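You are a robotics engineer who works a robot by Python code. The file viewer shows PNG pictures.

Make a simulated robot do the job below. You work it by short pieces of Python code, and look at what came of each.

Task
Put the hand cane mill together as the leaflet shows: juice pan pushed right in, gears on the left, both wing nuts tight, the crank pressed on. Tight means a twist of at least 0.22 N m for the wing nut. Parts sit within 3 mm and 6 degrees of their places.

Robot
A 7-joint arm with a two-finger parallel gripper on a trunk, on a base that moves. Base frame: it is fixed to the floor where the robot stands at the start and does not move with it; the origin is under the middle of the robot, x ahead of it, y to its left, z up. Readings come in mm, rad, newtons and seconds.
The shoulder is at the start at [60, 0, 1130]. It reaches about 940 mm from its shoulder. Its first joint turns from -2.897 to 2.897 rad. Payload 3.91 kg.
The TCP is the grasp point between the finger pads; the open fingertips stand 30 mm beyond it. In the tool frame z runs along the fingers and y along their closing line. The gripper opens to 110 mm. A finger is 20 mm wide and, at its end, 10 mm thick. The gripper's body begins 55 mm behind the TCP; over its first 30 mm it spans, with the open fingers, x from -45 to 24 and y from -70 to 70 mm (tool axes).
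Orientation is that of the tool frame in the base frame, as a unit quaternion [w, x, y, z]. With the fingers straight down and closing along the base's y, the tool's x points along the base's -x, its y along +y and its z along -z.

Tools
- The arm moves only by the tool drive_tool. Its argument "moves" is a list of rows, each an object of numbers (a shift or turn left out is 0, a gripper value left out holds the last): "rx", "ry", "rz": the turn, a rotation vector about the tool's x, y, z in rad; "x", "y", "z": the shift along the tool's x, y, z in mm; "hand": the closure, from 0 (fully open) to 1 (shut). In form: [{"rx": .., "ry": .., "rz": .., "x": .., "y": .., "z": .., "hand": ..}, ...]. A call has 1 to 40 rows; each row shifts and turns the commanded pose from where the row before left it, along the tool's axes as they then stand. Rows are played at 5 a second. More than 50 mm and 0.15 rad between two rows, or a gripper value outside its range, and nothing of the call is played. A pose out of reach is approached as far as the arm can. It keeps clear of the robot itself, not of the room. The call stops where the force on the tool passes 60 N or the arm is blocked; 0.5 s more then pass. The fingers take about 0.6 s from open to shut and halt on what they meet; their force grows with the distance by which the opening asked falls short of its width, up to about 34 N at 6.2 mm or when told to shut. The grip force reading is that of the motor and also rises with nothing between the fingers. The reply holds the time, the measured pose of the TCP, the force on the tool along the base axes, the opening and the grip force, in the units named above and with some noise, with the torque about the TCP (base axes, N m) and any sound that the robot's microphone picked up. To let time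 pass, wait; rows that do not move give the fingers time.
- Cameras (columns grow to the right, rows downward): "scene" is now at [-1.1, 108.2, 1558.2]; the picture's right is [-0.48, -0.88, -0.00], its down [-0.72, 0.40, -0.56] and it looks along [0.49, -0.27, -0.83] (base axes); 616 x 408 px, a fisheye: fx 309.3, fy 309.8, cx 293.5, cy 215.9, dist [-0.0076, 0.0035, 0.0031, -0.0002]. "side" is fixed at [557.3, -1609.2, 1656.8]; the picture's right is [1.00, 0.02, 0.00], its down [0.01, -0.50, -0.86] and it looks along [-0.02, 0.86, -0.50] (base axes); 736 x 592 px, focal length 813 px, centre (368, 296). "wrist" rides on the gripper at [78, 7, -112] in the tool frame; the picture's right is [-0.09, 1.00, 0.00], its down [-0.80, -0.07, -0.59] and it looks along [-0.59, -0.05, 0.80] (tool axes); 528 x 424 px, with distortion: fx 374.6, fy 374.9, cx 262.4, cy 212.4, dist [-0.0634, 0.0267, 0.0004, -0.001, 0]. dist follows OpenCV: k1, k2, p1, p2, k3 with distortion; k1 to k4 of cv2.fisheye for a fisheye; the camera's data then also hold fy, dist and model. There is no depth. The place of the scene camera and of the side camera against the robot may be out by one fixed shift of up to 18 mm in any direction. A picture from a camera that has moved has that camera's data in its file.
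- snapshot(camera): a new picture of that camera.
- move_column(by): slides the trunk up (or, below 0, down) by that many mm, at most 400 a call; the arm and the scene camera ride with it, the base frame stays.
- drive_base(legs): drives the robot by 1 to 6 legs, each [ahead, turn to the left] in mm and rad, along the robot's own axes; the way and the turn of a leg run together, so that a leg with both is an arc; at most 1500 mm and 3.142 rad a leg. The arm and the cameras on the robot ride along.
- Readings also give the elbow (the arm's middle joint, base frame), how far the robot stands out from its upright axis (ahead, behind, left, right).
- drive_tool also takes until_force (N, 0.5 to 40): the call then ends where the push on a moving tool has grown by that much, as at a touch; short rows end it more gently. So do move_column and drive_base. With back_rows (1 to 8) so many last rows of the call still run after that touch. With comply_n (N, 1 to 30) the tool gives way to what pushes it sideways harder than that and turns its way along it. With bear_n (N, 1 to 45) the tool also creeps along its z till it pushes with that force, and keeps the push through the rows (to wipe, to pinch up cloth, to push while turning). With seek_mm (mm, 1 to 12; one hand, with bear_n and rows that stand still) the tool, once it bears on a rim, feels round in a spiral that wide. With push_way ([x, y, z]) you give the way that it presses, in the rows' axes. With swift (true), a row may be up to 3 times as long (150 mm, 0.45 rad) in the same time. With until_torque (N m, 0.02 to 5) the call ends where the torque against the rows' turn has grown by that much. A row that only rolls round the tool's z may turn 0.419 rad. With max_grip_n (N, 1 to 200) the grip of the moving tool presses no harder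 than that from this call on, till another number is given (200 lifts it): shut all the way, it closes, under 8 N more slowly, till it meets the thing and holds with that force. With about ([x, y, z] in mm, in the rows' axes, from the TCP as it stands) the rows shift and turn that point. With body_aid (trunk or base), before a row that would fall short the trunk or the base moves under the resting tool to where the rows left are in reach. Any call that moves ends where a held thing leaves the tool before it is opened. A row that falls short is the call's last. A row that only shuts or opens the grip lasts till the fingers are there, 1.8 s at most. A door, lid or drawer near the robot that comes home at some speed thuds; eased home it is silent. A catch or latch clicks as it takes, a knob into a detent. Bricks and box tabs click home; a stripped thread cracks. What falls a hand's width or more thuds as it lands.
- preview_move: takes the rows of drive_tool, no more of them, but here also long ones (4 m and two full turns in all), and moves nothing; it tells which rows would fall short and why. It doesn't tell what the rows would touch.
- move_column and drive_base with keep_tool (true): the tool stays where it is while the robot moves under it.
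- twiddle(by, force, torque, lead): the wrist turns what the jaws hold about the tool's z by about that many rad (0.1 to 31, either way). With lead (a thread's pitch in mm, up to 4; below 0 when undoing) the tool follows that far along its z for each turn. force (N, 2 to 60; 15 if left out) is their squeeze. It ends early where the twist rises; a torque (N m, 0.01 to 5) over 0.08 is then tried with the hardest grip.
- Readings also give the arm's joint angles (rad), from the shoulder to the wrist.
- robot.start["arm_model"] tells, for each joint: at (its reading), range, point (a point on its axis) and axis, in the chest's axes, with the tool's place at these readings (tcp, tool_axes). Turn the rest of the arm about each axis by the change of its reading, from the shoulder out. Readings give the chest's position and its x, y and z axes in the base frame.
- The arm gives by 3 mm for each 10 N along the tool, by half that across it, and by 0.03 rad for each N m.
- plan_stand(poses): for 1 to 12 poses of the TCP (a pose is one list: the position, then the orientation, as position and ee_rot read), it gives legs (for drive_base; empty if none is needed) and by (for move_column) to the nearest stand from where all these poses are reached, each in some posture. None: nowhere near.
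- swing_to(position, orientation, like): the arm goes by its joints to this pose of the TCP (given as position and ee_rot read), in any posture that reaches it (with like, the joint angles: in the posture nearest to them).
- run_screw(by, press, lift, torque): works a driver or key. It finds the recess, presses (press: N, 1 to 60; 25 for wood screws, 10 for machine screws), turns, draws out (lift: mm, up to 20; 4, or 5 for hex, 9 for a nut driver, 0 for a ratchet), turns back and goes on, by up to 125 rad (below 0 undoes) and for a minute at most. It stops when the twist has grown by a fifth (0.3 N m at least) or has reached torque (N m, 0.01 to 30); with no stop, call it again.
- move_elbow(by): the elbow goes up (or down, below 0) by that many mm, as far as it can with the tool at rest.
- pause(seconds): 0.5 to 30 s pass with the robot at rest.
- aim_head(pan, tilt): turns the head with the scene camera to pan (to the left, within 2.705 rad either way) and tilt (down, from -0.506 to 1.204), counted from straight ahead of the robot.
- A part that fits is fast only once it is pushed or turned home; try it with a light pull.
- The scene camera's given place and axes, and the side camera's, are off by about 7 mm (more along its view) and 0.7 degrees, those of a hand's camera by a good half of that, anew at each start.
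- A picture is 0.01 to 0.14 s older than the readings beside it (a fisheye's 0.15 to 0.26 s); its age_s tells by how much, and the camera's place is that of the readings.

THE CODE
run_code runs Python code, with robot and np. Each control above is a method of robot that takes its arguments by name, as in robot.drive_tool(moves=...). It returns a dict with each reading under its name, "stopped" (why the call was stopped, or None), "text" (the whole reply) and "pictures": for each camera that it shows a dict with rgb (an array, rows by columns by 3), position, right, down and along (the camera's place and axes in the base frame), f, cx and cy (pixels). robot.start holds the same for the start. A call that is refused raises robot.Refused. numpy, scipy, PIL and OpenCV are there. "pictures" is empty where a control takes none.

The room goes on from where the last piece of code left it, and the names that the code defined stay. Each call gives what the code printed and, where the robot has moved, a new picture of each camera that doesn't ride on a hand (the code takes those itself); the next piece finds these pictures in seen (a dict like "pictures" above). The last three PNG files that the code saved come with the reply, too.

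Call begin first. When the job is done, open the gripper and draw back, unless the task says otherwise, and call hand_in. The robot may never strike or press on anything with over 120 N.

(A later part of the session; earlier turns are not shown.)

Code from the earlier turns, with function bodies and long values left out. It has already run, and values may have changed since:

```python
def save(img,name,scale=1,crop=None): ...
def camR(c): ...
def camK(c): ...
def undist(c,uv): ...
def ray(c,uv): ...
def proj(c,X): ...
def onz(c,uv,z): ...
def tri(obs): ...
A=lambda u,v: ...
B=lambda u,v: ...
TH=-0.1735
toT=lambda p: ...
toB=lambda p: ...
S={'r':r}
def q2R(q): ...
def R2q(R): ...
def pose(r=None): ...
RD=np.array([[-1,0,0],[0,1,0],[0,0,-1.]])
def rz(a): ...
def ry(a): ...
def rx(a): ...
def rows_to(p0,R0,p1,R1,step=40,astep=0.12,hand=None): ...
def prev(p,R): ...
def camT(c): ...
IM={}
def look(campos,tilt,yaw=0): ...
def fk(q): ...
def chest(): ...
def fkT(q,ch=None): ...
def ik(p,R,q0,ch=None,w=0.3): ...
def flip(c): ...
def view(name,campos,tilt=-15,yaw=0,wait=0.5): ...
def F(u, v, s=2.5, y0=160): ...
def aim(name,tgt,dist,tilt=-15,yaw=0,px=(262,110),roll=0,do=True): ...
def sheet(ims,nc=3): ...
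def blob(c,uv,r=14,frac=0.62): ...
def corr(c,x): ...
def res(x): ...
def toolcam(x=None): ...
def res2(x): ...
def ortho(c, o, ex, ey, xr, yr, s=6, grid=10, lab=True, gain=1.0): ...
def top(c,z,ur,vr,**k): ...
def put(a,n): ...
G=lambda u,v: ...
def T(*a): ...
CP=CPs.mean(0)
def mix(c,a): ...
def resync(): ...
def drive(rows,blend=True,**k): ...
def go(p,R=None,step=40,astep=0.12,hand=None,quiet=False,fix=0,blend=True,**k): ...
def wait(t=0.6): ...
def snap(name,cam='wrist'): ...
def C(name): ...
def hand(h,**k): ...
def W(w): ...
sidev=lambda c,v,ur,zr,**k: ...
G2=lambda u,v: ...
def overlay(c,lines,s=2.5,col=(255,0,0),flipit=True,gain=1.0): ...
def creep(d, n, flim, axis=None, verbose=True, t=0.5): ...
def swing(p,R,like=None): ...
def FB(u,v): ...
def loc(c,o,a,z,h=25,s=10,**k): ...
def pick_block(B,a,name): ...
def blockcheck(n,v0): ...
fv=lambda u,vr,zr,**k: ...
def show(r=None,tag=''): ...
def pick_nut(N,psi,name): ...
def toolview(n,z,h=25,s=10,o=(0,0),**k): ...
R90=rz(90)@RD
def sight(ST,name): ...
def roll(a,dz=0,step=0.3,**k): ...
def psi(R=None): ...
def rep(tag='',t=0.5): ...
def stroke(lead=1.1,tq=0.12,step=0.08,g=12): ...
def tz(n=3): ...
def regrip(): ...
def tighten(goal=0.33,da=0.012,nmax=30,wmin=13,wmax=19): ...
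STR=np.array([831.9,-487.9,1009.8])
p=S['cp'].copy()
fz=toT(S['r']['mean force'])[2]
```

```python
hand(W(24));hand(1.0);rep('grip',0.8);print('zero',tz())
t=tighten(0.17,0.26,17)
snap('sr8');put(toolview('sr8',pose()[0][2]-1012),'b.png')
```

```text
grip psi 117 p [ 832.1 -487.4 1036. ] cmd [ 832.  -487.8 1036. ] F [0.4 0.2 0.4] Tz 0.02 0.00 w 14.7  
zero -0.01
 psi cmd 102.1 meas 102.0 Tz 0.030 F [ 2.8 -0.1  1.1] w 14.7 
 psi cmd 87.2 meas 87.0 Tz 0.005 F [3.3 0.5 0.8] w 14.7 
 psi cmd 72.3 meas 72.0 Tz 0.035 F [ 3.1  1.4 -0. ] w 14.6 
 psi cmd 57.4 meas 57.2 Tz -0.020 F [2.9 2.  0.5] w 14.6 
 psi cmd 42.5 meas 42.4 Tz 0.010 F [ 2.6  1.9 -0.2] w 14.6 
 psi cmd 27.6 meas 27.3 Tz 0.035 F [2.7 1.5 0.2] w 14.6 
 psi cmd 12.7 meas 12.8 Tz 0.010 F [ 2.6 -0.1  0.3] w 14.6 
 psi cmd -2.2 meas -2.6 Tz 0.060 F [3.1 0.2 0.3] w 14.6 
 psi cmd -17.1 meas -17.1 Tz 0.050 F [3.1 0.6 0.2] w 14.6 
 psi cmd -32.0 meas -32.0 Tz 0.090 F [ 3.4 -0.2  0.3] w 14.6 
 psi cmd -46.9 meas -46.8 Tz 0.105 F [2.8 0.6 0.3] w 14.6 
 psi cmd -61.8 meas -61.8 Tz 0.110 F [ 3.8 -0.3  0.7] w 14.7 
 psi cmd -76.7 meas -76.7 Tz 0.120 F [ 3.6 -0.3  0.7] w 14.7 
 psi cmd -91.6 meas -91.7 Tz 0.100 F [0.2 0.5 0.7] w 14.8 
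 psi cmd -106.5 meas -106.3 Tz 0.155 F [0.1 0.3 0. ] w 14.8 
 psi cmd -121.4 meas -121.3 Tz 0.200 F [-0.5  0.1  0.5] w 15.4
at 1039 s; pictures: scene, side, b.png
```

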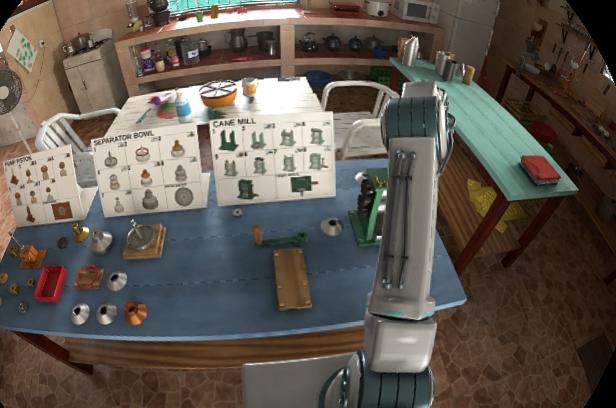

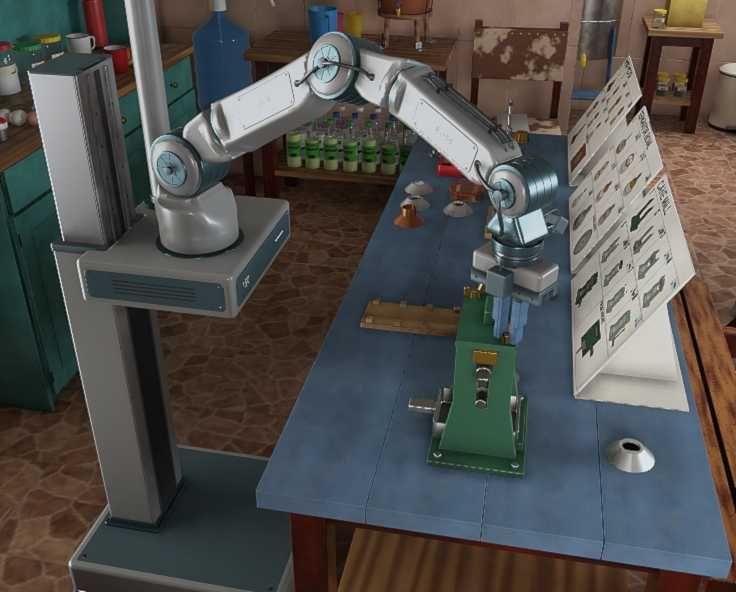

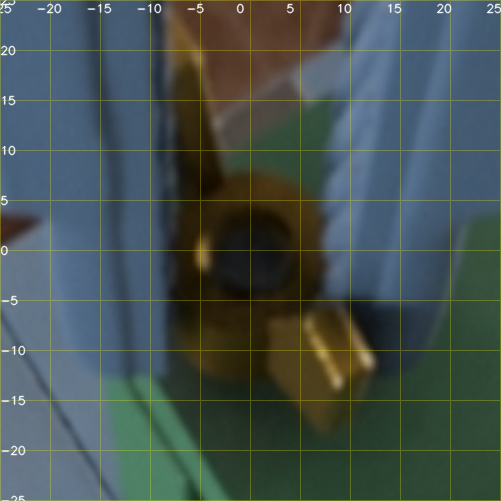

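```python
hand(W(24));hand(W(47));wait();assert S['r']['grip_width']>45
roll(-np.pi-0.14,0,step=0.35)
hand(W(24));hand(1.0);rep('regrip',0.8);print('zero',tz())
tighten(0.345,0.087,24)
snap('sr9');put(toolview('sr9',pose()[0][2]-1012),'b.png')
```

```text
regrip psi 67 p [ 831.6 -488.2 1035.7] cmd [ 832.  -487.8 1036. ] F [ 2.2 -2.  -1.6] Tz -0.02 0.00 w 15.0  
zero -0.010000000000000002
 psi cmd 61.7 meas 61.9 Tz 0.175 F [ 1.9 -0.5 -2.2] w 15.1 
 psi cmd 56.7 meas 57.0 Tz 0.230 F [ 2.5  0.7 -2.1] w 15.3 
 psi cmd 51.7 meas 52.0 Tz 0.205 F [-1.3  1.  -2.5] w 15.4 
 psi cmd 46.7 meas 47.0 Tz 0.190 F [-1.9  0.7 -2.9] w 15.4 
 psi cmd 41.7 meas 42.2 Tz 0.260 F [-2.2  0.6 -2.8] w 15.4 
 psi cmd 36.7 meas 37.2 Tz 0.270 F [ 1.6  0.1 -0.3] w 15.4 
 psi cmd 31.8 meas 32.3 Tz 0.320 F [ 2.6  0.1 -0.3] w 15.5 
 psi cmd 26.8 meas 27.3 Tz 0.320 F [ 2.5 -0.3 -1.6] w 15.5 
 psi cmd 21.8 meas 22.6 Tz 0.390 F [ 2.7 -0.5 -1. ] w 15.5
at 1061 s; pictures: scene, side, b.png
```

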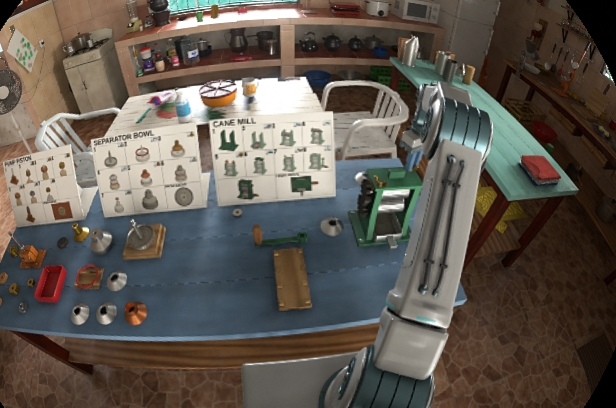

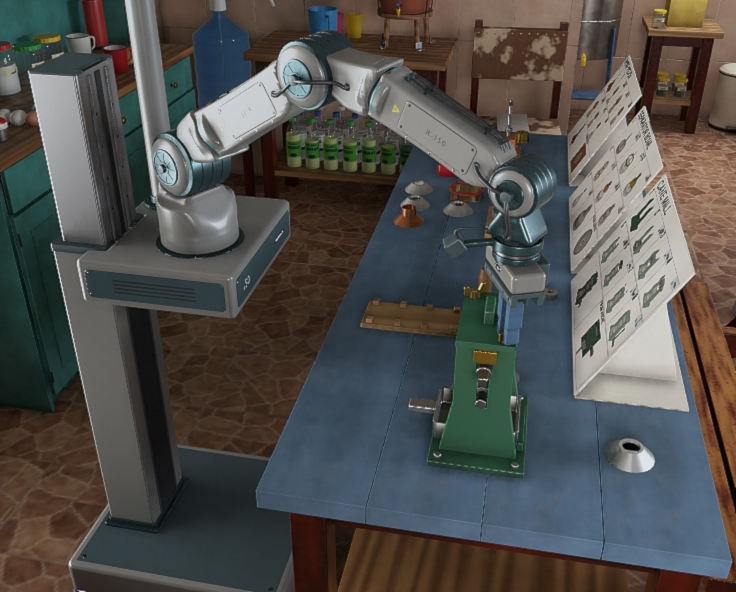

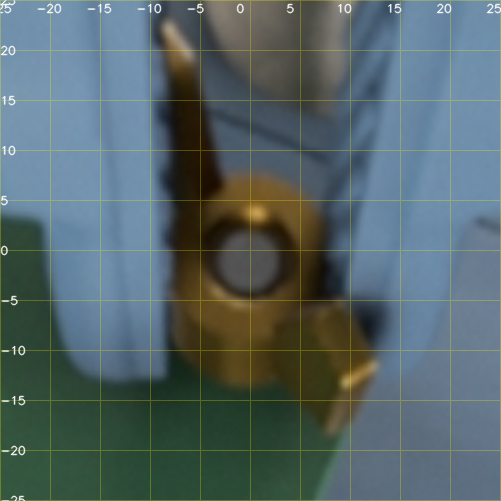

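```python
drive([dict(rz=-0.025)],blend=False)
hand(W(22));hand(W(47));wait();assert S['r']['grip_width']>45
resync();go((832,-487.8,1100),step=12,until_force=5)
Rn=rz(17)@RD
go((773.8,-368.0,1100),Rn,quiet=True);go((773.8,-368.0,1060),Rn,fix=2,quiet=True);go((773.8,-368.0,1036),Rn,step=8,until_force=4);wait();snap('sl12')
put(toolview('sl12',pose()[0][2]-1012),'b.png')
```

```text
p [ 832.6 -486.8 1101.6] cmd [ 832.3 -487.3 1100.8] dR [ 0.2  0.4 -0. ] F [ 0.4  0.8 -0.4] T [-0.01  0.02  0.01] w 47.4 gf 0.1  
 p [ 773.3 -366.1 1036.4] cmd [ 773.7 -367.7 1036.1] dR [0.1 0.1 0.1] F [ 0.  -0.2 -0.4] T [ 0.   -0.01 -0.02] w 47.4 gf 0.1
at 1072 s; pictures: scene, side, b.png
```

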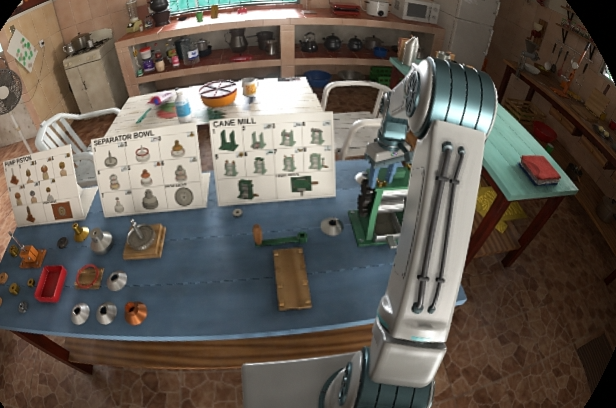

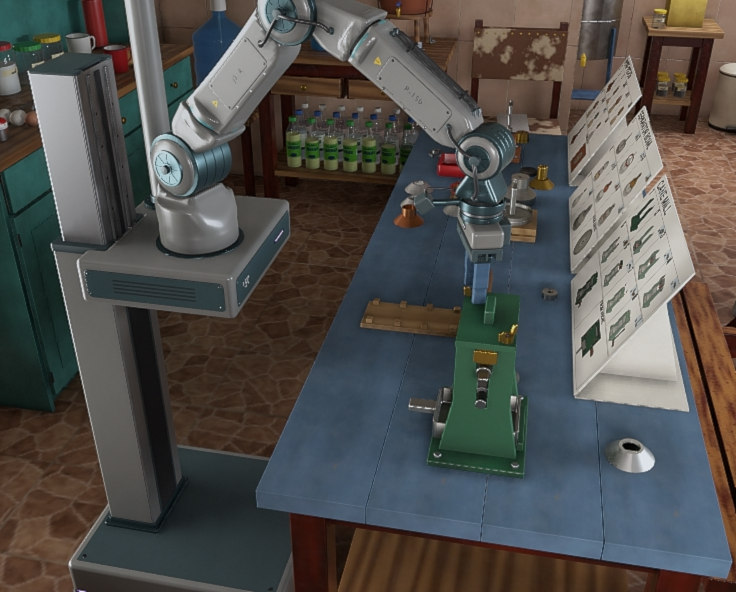

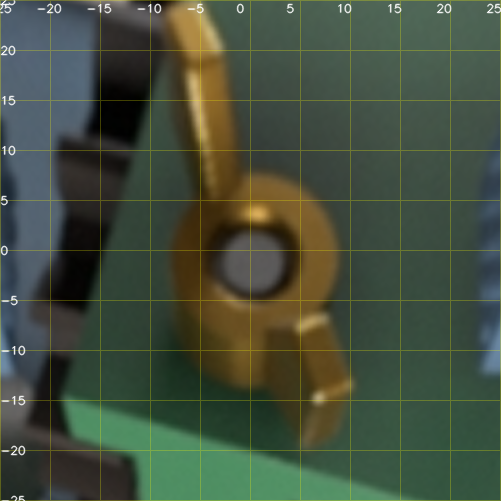

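```python
go(S['cp']+[0.1,-0.4,0],blend=False,quiet=True)
hand(W(24));hand(1.0);rep('grip',0.8)
tighten(0.33,0.035,12)
drive([dict(rz=-0.025)],blend=False)
hand(W(22));hand(W(47));wait();assert S['r']['grip_width']>45
resync();go((773.8,-368,1100),step=12,until_force=5);hand(0)
aim('top1',(803,-427,1010),220,-15,0)
put(top(C('top1'),1015,(745,860),(-540,-330),s=5.5,gain=1.2),'a.png')
go((780,-200,1100),RD,quiet=True)
aim('cr0',(781,-95,795),270,-18,0,px=(262,100));aim('cr1',(781,-158,795),175,-18,0,px=(262,90));aim('cr2',(781,-120,800),230,35,0,px=(262,100))
save(flip(IM['cr2'])[160:],'b.png',2.5)
put(np.vstack([top(C('cr0'),788,(750,815),(-185,10),s=6.5,gain=1.5),top(C('cr1'),800,(750,815),(-185,10),s=6.5,gain=1.5)]),'c.png')
```

```text
grip psi 17 p [ 773.7 -366.5 1036.2] cmd [ 773.8 -368.1 1036.1] F [0.  0.  0.5] Tz -0.02 0.00 w 15.0  
 psi cmd 15.0 meas 15.3 Tz 0.160 F [ 2.1 -0.8  0.4] w 15.0 
 psi cmd 13.0 meas 13.4 Tz 0.205 F [-0.2  0.3  0.4] w 15.1 
 psi cmd 11.0 meas 11.3 Tz 0.220 F [ 2.2 -0.4  0.2] w 14.9 
 psi cmd 9.0 meas 9.1 Tz 0.275 F [ 0.  -0.3  0.5] w 14.9 
 psi cmd 7.0 meas 7.4 Tz 0.245 F [-0.3  0.1 -0.7] w 15.4 
 psi cmd 5.0 meas 5.5 Tz 0.370 F [ 2.  -0.5 -2.8] w 15.5 
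 p [ 773.1 -369.1 1100.4] cmd [ 773.5 -368.5 1100.2] dR [ 0.1 -0.1 -0.2] F [-1.2  0.4 -0.5] T [ 0.   -0.02  0.  ] w 47.0 gf 0.0
at 1101 s; pictures: scene, side, a.png, b.png, c.png
```

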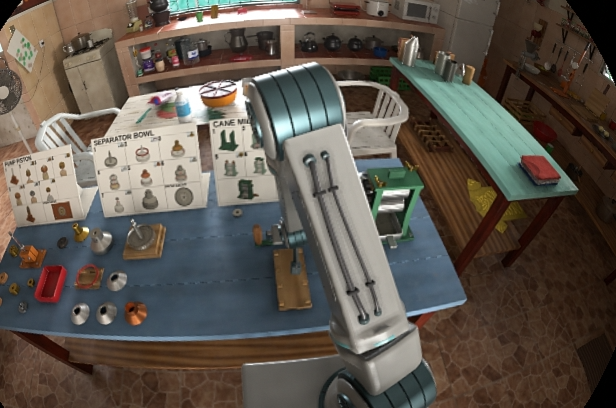

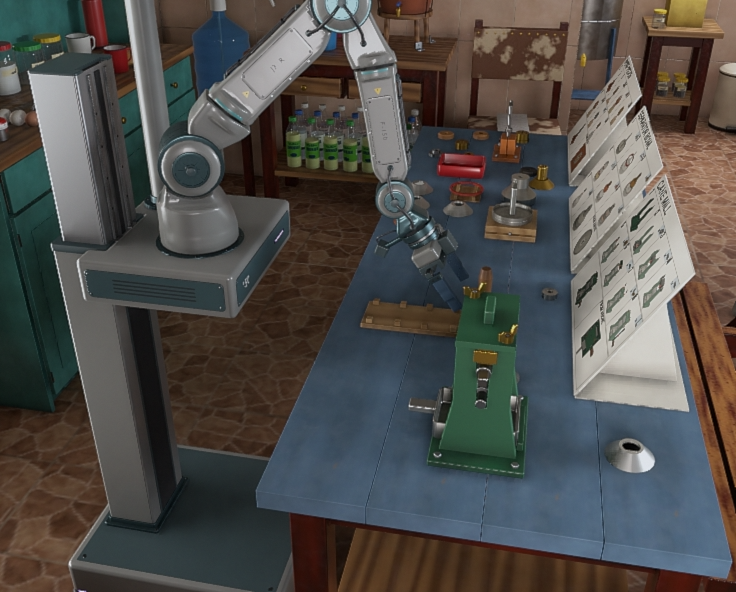

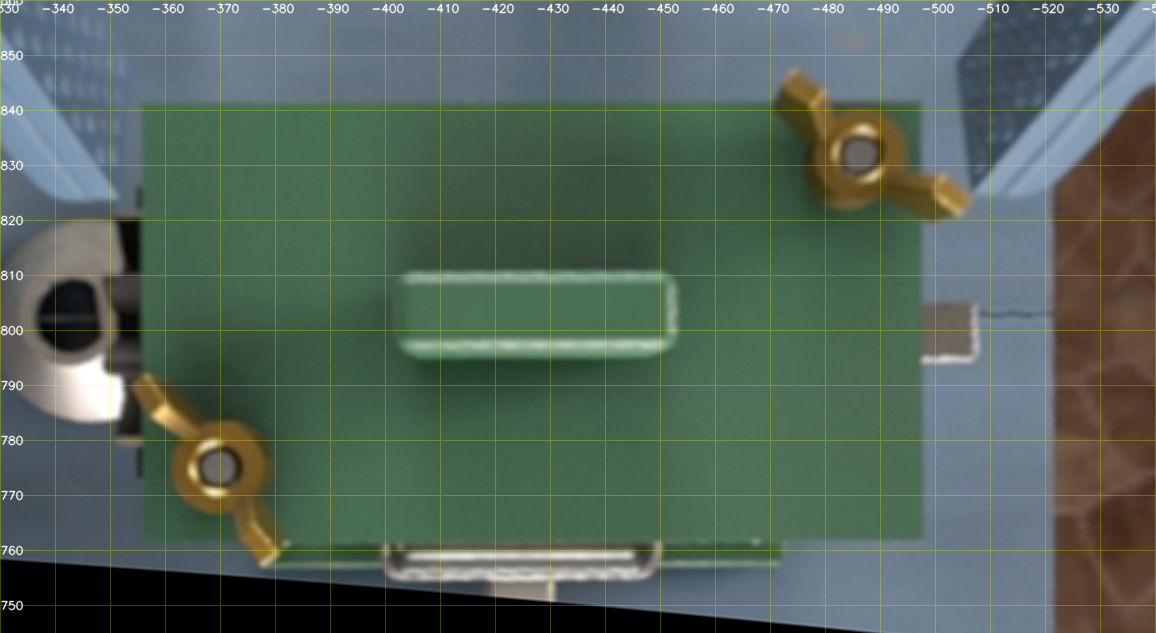

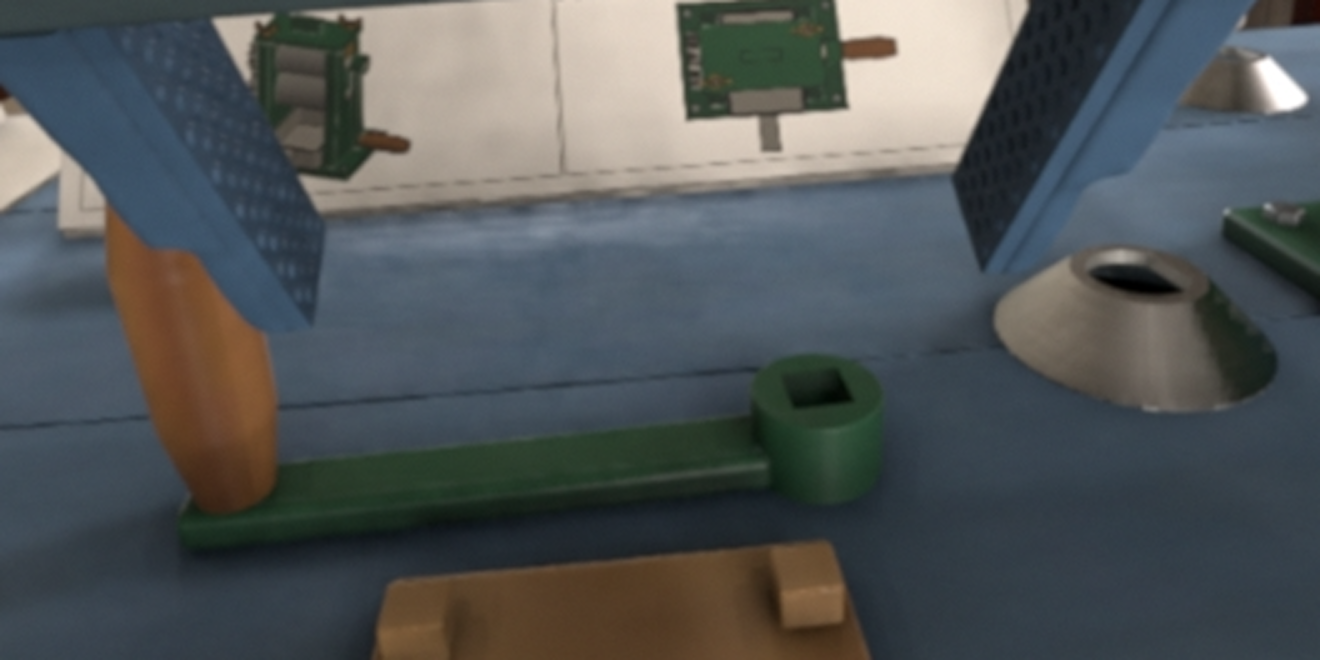

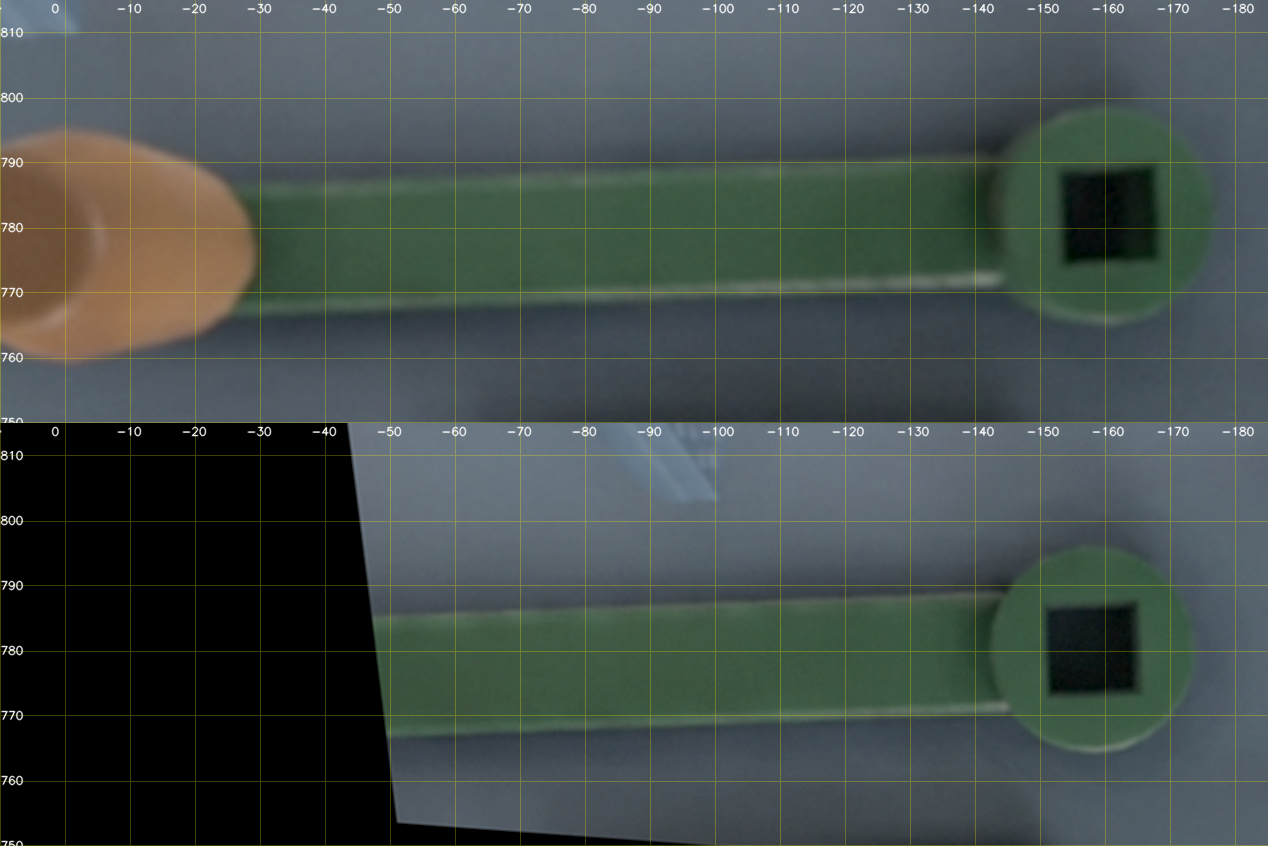

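```python
put(ortho(C('cr2'),(780.6,0,0),(0,1,0),(0,0,1),(-130,-185),(770,815),s=12,gain=1.6,grid=5),'a.png')
go((640,-150,1150),RD);print(S['r']['joint angles'],S['r']['stands out'])
S['r']=robot.aim_head(pan=-1.75,tilt=0.8);c=snap('room','scene')
put(ortho(c,(0,0,0),(0,1,0),(1,0,0),(200,-2000),(-1200,1200),s=0.35,grid=200),'b.png')
```

```text
p [ 638.1 -150.7 1150.4] cmd [ 639.4 -150.2 1150.1] dR [ 0.1 -0.3 -0.2] F [ 0.4 -0.  -0.5] T [ 0.    0.   -0.02] w 109.9 gf 0.1  
[-0.26, 0.106, -0.152, 2.0, 0.021, 1.031, 0.093] [502.0, 250.0, 258.0, 258.0]
at 1106 s; pictures: scene, side, a.png, b.png
```

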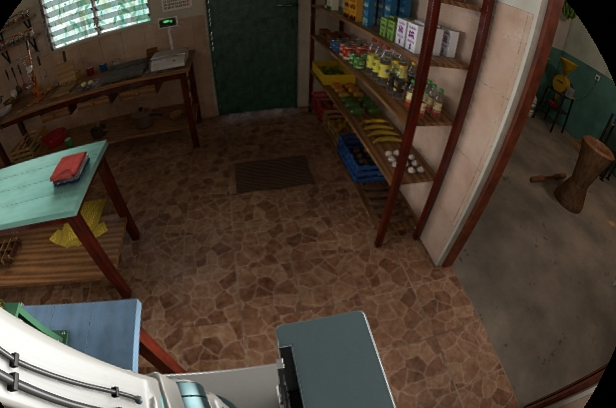

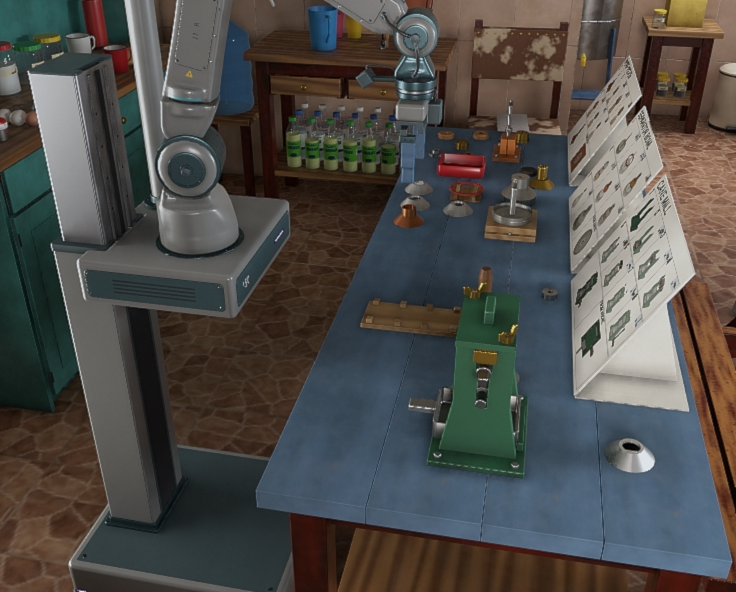

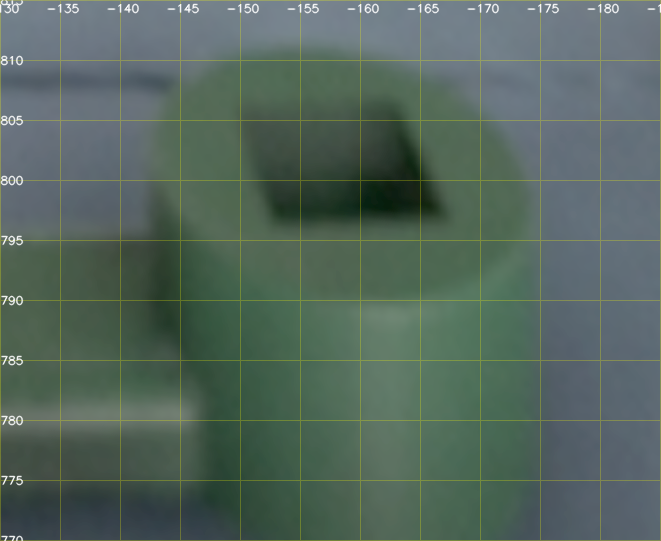

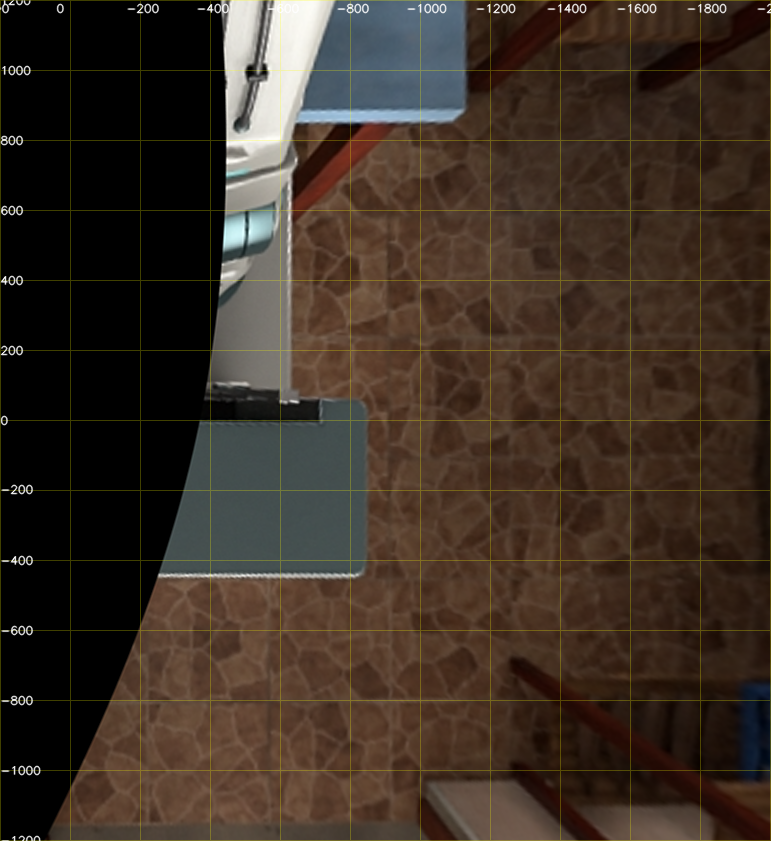

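```python
RM=rx(90)@RD;print(RM)
for vv in (-600,-650,-700):
    ch=(np.array([183,vv,1125.]),np.eye(3))
    print(vv)
    for p,R,q0 in [((780.6,-158.2,819),RD,[-0.7,1.1,0,1,0,1,0.7]),((803,-547,952),RM,[0.5,1.0,0.5,1.4,1.2,1.5,-2]),((803,-620,952),RM,[0.5,1.0,0.5,1.4,1.2,1.5,-2])]:
        q,e=ik(np.array(p,float),R,q0,ch);print('  ',q,round(e,1))
```

```text
[[-1.  0.  0.]
 [ 0.  0.  1.]
 [ 0.  1. -0.]]
-600
   [-0.687  1.337  0.     0.788 -0.     1.016  0.688] 0.0
   [ 0.428  1.208  0.252  1.408  1.163  1.551 -0.99 ] 0.0
   [ 0.503  1.243  0.201  1.296  1.107  1.673 -0.943] 0.0
-650
   [-0.741  1.609 -0.001  0.207  0.001  1.322  0.741] 1.4
   [ 0.374  1.197  0.291  1.458  1.207  1.47  -1.015] 0.0
   [ 0.452  1.216  0.235  1.378  1.144  1.589 -0.977] 0.0
-700
   [-0.786  1.606  0.026  0.207 -0.027  1.274  0.792] 29.9
   [ 0.318  1.195  0.333  1.488  1.254  1.392 -1.034] 0.0
   [ 0.399  1.201  0.273  1.438  1.187  1.507 -1.004] 0.0
at 1106 s; pictures: none, as the robot has not moved
```

```python
h=S['r']['robot x, y, heading']
S['r']=robot.drive_base(legs=[[-230,0],[0,-np.pi/2+(TH-h[2])],[395,0],[0,np.pi/2],[225,0]]);resync();show()
h=S['r']['robot x, y, heading'];print(h,toT([h[0],h[1],0]))
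S['r']=robot.aim_head(pan=0.45,tilt=0.8)
```

```text
p [ 633.3 -573.2 1150.8] cmd [ 633.3 -573.2 1150.8] dR [ 0.   0.  -2.3] F [ 0.2 -0.2 -0.1] T [-0.03 -0.01  0.02] w 109.9 gf 0.0  
[68.1, -620.3, -0.22] [ 174.161 -599.231    0.   ]
at 1121 s; pictures: scene, side
```

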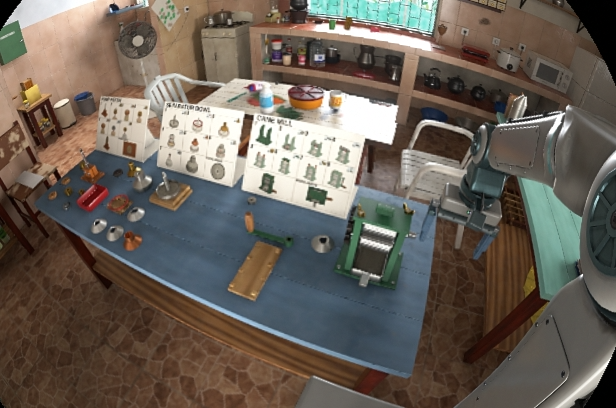

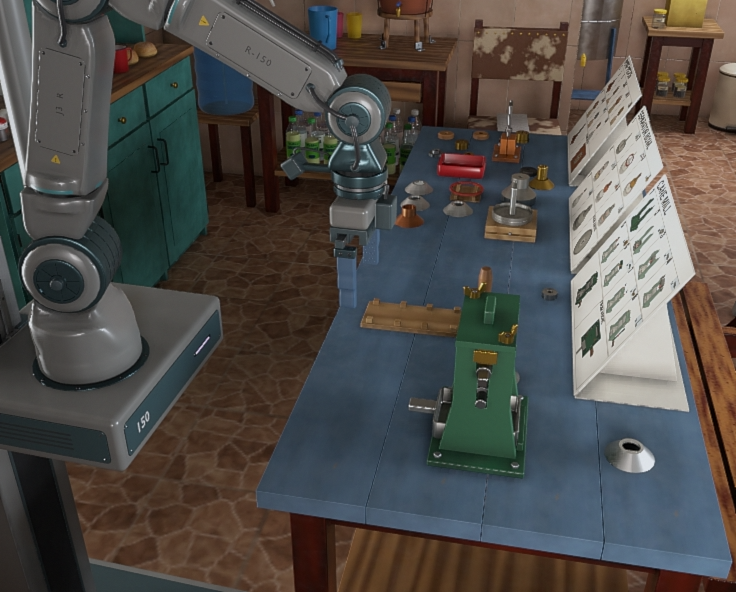

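```python
go((760,-640,1120),RD)
go((803,-640,1010),RM,astep=0.1);print(S['r']['joint angles'],toT(S['r']['elbow']))
go((803,-600,952),RM,fix=2);wait();snap('q0');print(S['r']['joint angles'])
go((803,-578,952),RM,step=8,until_force=4);wait();snap('q1')
SQ=np.array([803,-529,952.])
R=rz(18)@RM;p=SQ+[0,-185,0]-R@CP;go(p,R,fix=1);wait();snap('q2');print(S['r']['joint angles'])
R=rx(-35)@RM;p=SQ+rx(-35)@[0,-70,0];go(p,R,fix=1);wait();snap('q3');print(S['r']['joint angles'])
save(sheet([np.rot90(flip(IM[n])[160:,100:430],-1).copy() for n in ('q0','q1','q2','q3')],4),'a.png',1.3)
put(sheet([ortho(C(n),(803,-529,952),(1,0,0),(0,0,1),(-20,20),(-20,20),s=13,grid=5,gain=1.2) for n in ('q0','q1','q2','q3')],2),'b.png')
```

```text
p [ 759.  -641.9 1122.6] cmd [ 759.5 -641.  1121.3] dR [ 0.2 -0.2 -0. ] F [ 1.  -0.2 -0.4] T [ 0.   -0.02 -0.01] w 109.9 gf 0.0  
 p [ 802.5 -638.1 1011. ] cmd [ 802.8 -639.4 1010.3] dR [ 0.2 -0.1 -0.2] F [ 0.4 -0.1  0.5] T [-0.03  0.   -0.02] w 109.9 gf 0.2  
[0.536, 1.169, 0.312, 1.293, 1.045, 1.662, -0.831] [ 544.651 -794.606 1245.5  ]
 p [ 803.  -599.3  951. ] cmd [ 803.  -599.9  951.8] dR [0.1 0.  0.4] F [ 0.5 -0.2 -0.2] T [ 0.   -0.01  0.01] w 109.9 gf 0.0  
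[0.485, 1.271, 0.321, 1.288, 1.042, 1.587, -0.908]
 p [ 801.8 -578.   950.1] cmd [ 802.8 -578.   951.7] dR [ 0.1 -0.1  0.4] F [-0.6  0.8  0.4] T [ 0.02 -0.01  0.04] w 109.9 gf 0.0  
 p [ 844.  -584.4  945. ] cmd [ 843.3 -584.4  945. ] dR [-0.1 -0.   0. ] F [-0.4  0.4  0.7] T [-0.   -0.03 -0.02] w 109.9 gf 0.0  
[0.311, 1.55, 0.34, 0.618, 0.918, 1.943, -0.602]
 p [ 803.  -585.   991.6] cmd [ 803. -586.  992.] dR [-0.1  0.   0.1] F [-0.8  0.4 -0.5] T [ 0.01 -0.03 -0.02] w 109.9 gf 0.0  
[0.3, 0.895, 0.136, 1.491, 0.874, 1.237, -0.759]
at 1136 s; pictures: scene, side, a.png, b.png
```

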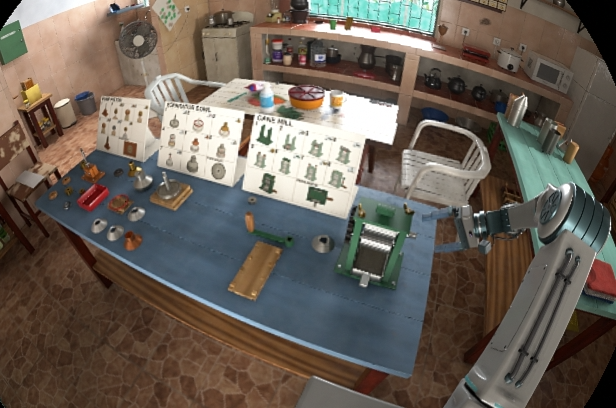

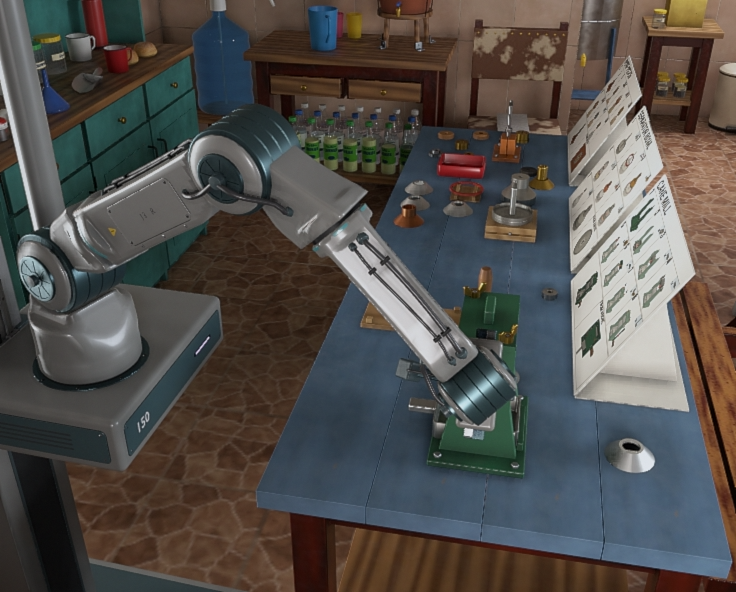

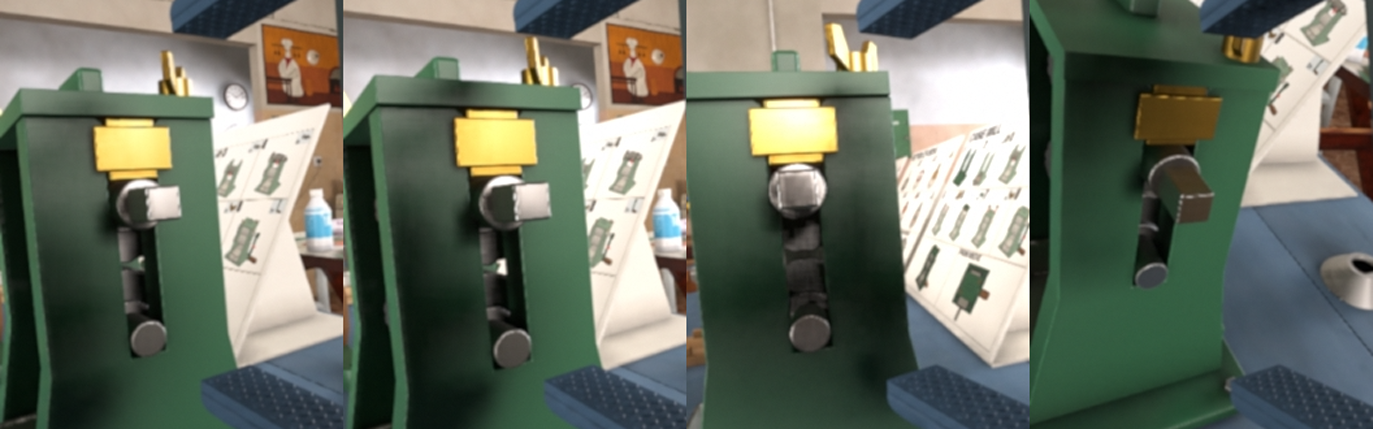

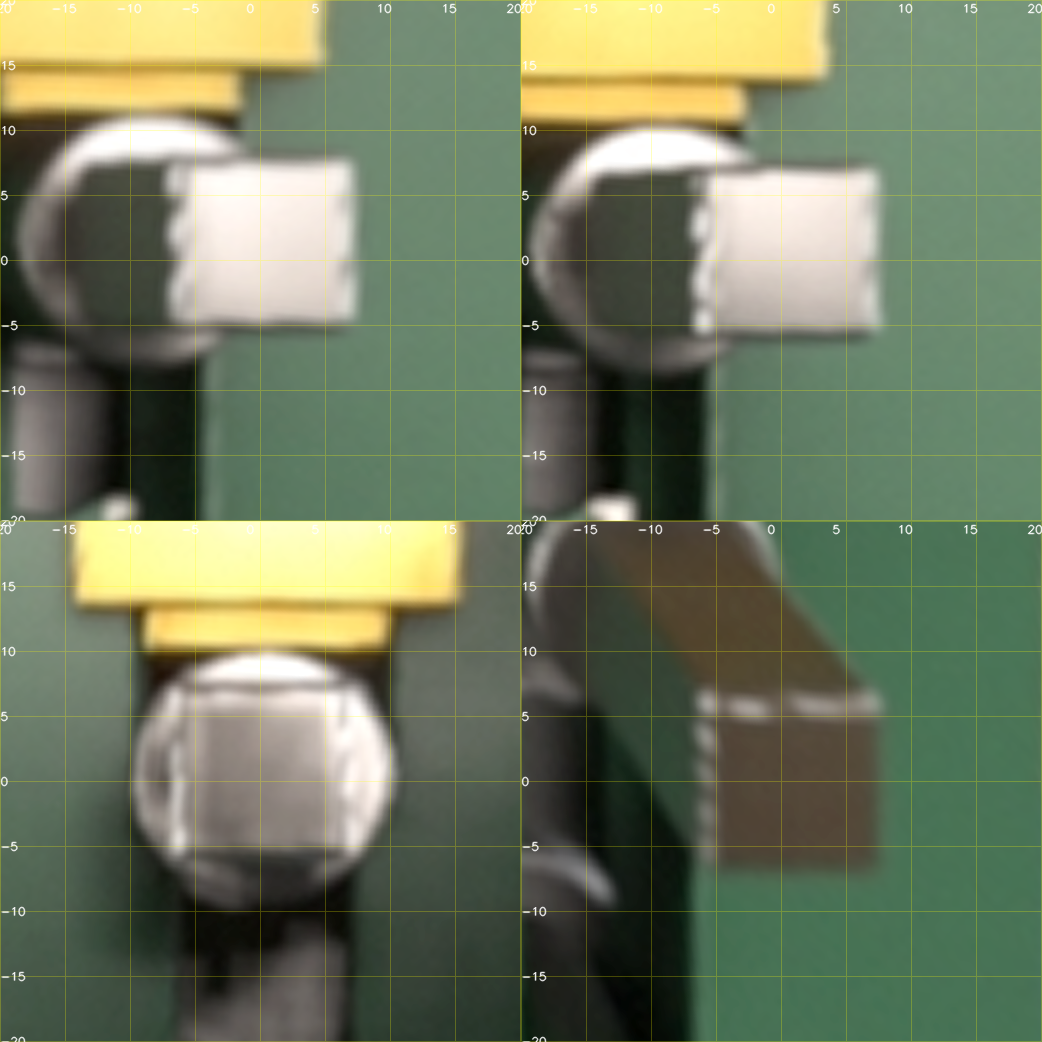

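```python
SQ=np.array([803.6,-529.3,952.7])
go((790,-660,1090),rx(30)@RD,quiet=True);go((720,-560,1130),RD,quiet=True)
go((700,-300,1130),rz(90)@RD,quiet=True);Rk=rz(182.3)@RD
go((760,-170,1080),rz(175)@RD,quiet=True);print(S['r']['joint angles'])
HB=np.array([780.6,-158.2,800.5])
hand(W(52))
go((HB[0],HB[1],865),Rk,fix=2);wait();snap('h0');print(S['r']['joint angles'])
put(loc(C('h0'),HB,2.3,800.5,h=25,s=12,gain=1.5),'a.png')
```

```text
[-0.553, 0.986, 0.483, 0.822, -0.405, 1.41, -2.199]
 p [ 780.1 -158.6  864.2] cmd [ 780.5 -158.3  864.8] dR [-0.1  0.1 -0.2] F [ 0.8  0.2 -0.4] T [-0.04  0.01  0.  ] w 51.9 gf 0.0  
[-0.576, 1.326, 0.449, 0.75, -0.482, 1.141, -2.32]
at 1149 s; pictures: scene, side, a.png
```

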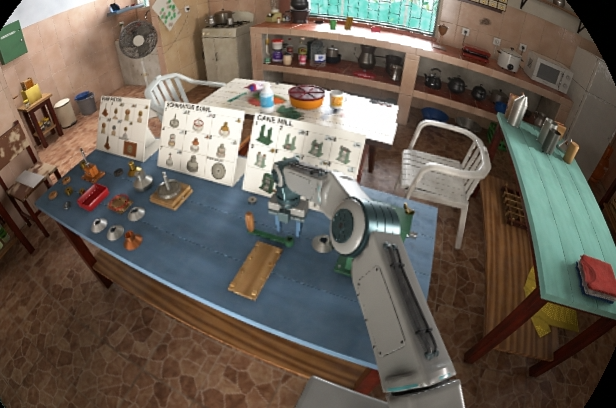

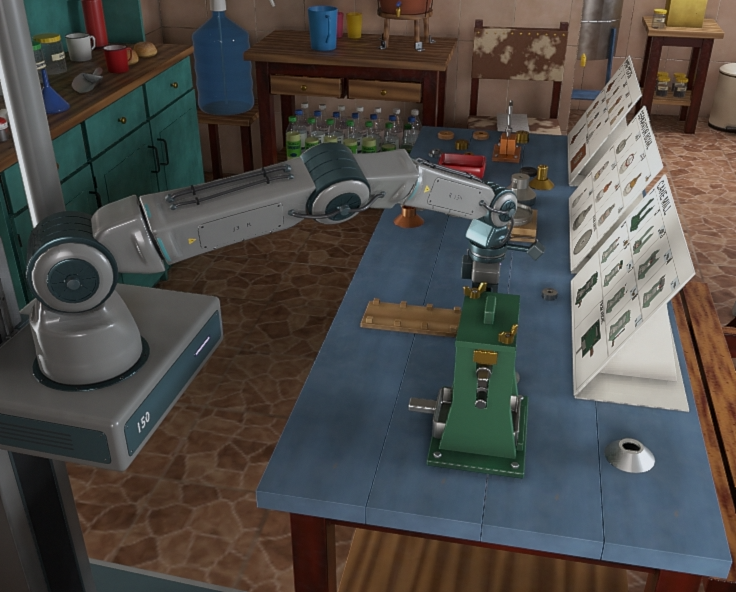

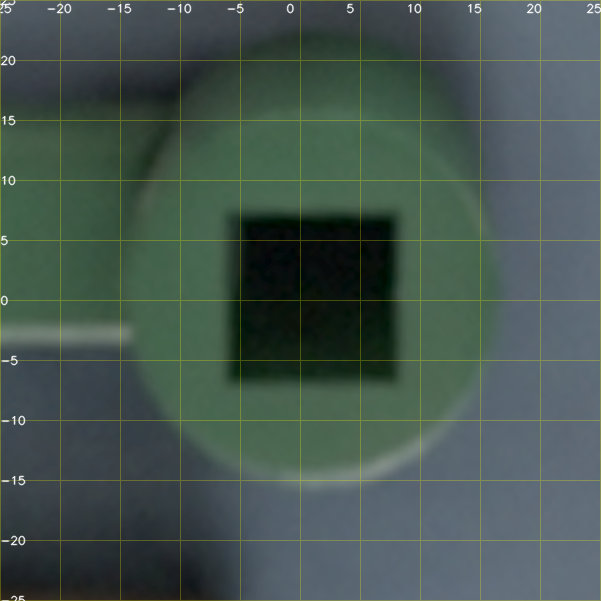

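```python
HB=np.array([780.8,-158.9,800.5])
go((HB[0],HB[1],824),Rk,step=8,until_force=4)
if not S['r']['stopped']:
    creep([0,0,-1],9,2)
    go(S['cp']+[0,0,1.6],blend=False)
    hand(W(37),max_grip_n=200);hand(1.0);print(wait(1));show();snap('h1');zk=(pose()[0][2]+S['cp'][2])/2
    go(S['cp']+[0,0,35],step=7);print(wait(1.5));show();snap('h2')
    put(np.hstack([toolview(n,zk-800.5,h=25,s=12,gain=1.5) for n in ('h1','h2')]),'a.png');save(sheet([flip(IM[n])[160:] for n in ('h1','h2')],1),'b.png',2)
```

```text
p [ 780.  -157.8  824.1] cmd [ 780.7 -158.7  824. ] dR [-0.1  0.1 -0.2] F [-0.1  0.3 -0.1] T [-0.01 -0.    0.02] w 51.9 gf 0.1  
 cmd [ 780.7 -158.7  823. ] p [ 780.3 -157.6  824. ] F [ 0.1 -0.1 -0.5] T [-0.    0.01 -0.01] 
 cmd [ 780.7 -158.7  822. ] p [ 781.3 -157.7  823.4] F [ 0.1 -0.1  0. ] T [0.02 0.   0.02] 
 cmd [ 780.7 -158.7  821. ] p [ 781.8 -158.2  821.5] F [ 0.1 -0.   0. ] T [ 0.04 -0.01  0.02] 
 cmd [ 780.7 -158.7  820. ] p [ 781.3 -158.1  819.9] F [ 0.2 -0.4  0.4] T [ 0.04 -0.01  0.02] 
 cmd [ 780.7 -158.7  819. ] p [ 781.5 -157.6  820.2] F [-1.1 -0.8  3. ] T [ 0.02 -0.01  0.01] 
 p [ 781.6 -157.5  820.4] cmd [ 780.7 -158.7  820.6] dR [-0.1  0.1 -0.2] F [ 0.2 -0.5  0. ] T [0.02 0.01 0.01] w 51.9 gf 0.0  
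[-0.265 -1.092  0.61 ]
 p [ 780.2 -157.2  820.4] cmd [ 780.7 -158.7  820.6] dR [ 0.2 -0.3 -0. ] F [-0.3 -1.1  0.6] T [0.01 0.01 0.04] w 31.6 gf 33.3  
 p [ 779.7 -158.2  856. ] cmd [ 780.5 -158.6  855.7] dR [-0.   0.1 -0. ] F [ 0.3  0.7 -3. ] T [-0.32  0.03  0.02] w 31.6 gf 33.8  
[-0.058  0.213 -3.23 ]
 p [ 779.5 -158.2  855.8] cmd [ 780.5 -158.6  855.7] dR [-0.   0.1 -0. ] F [-0.1  0.2 -3.2] T [-0.32 -0.05  0.  ] w 31.6 gf 33.9
at 1162 s; pictures: scene, side, a.png, b.png
```

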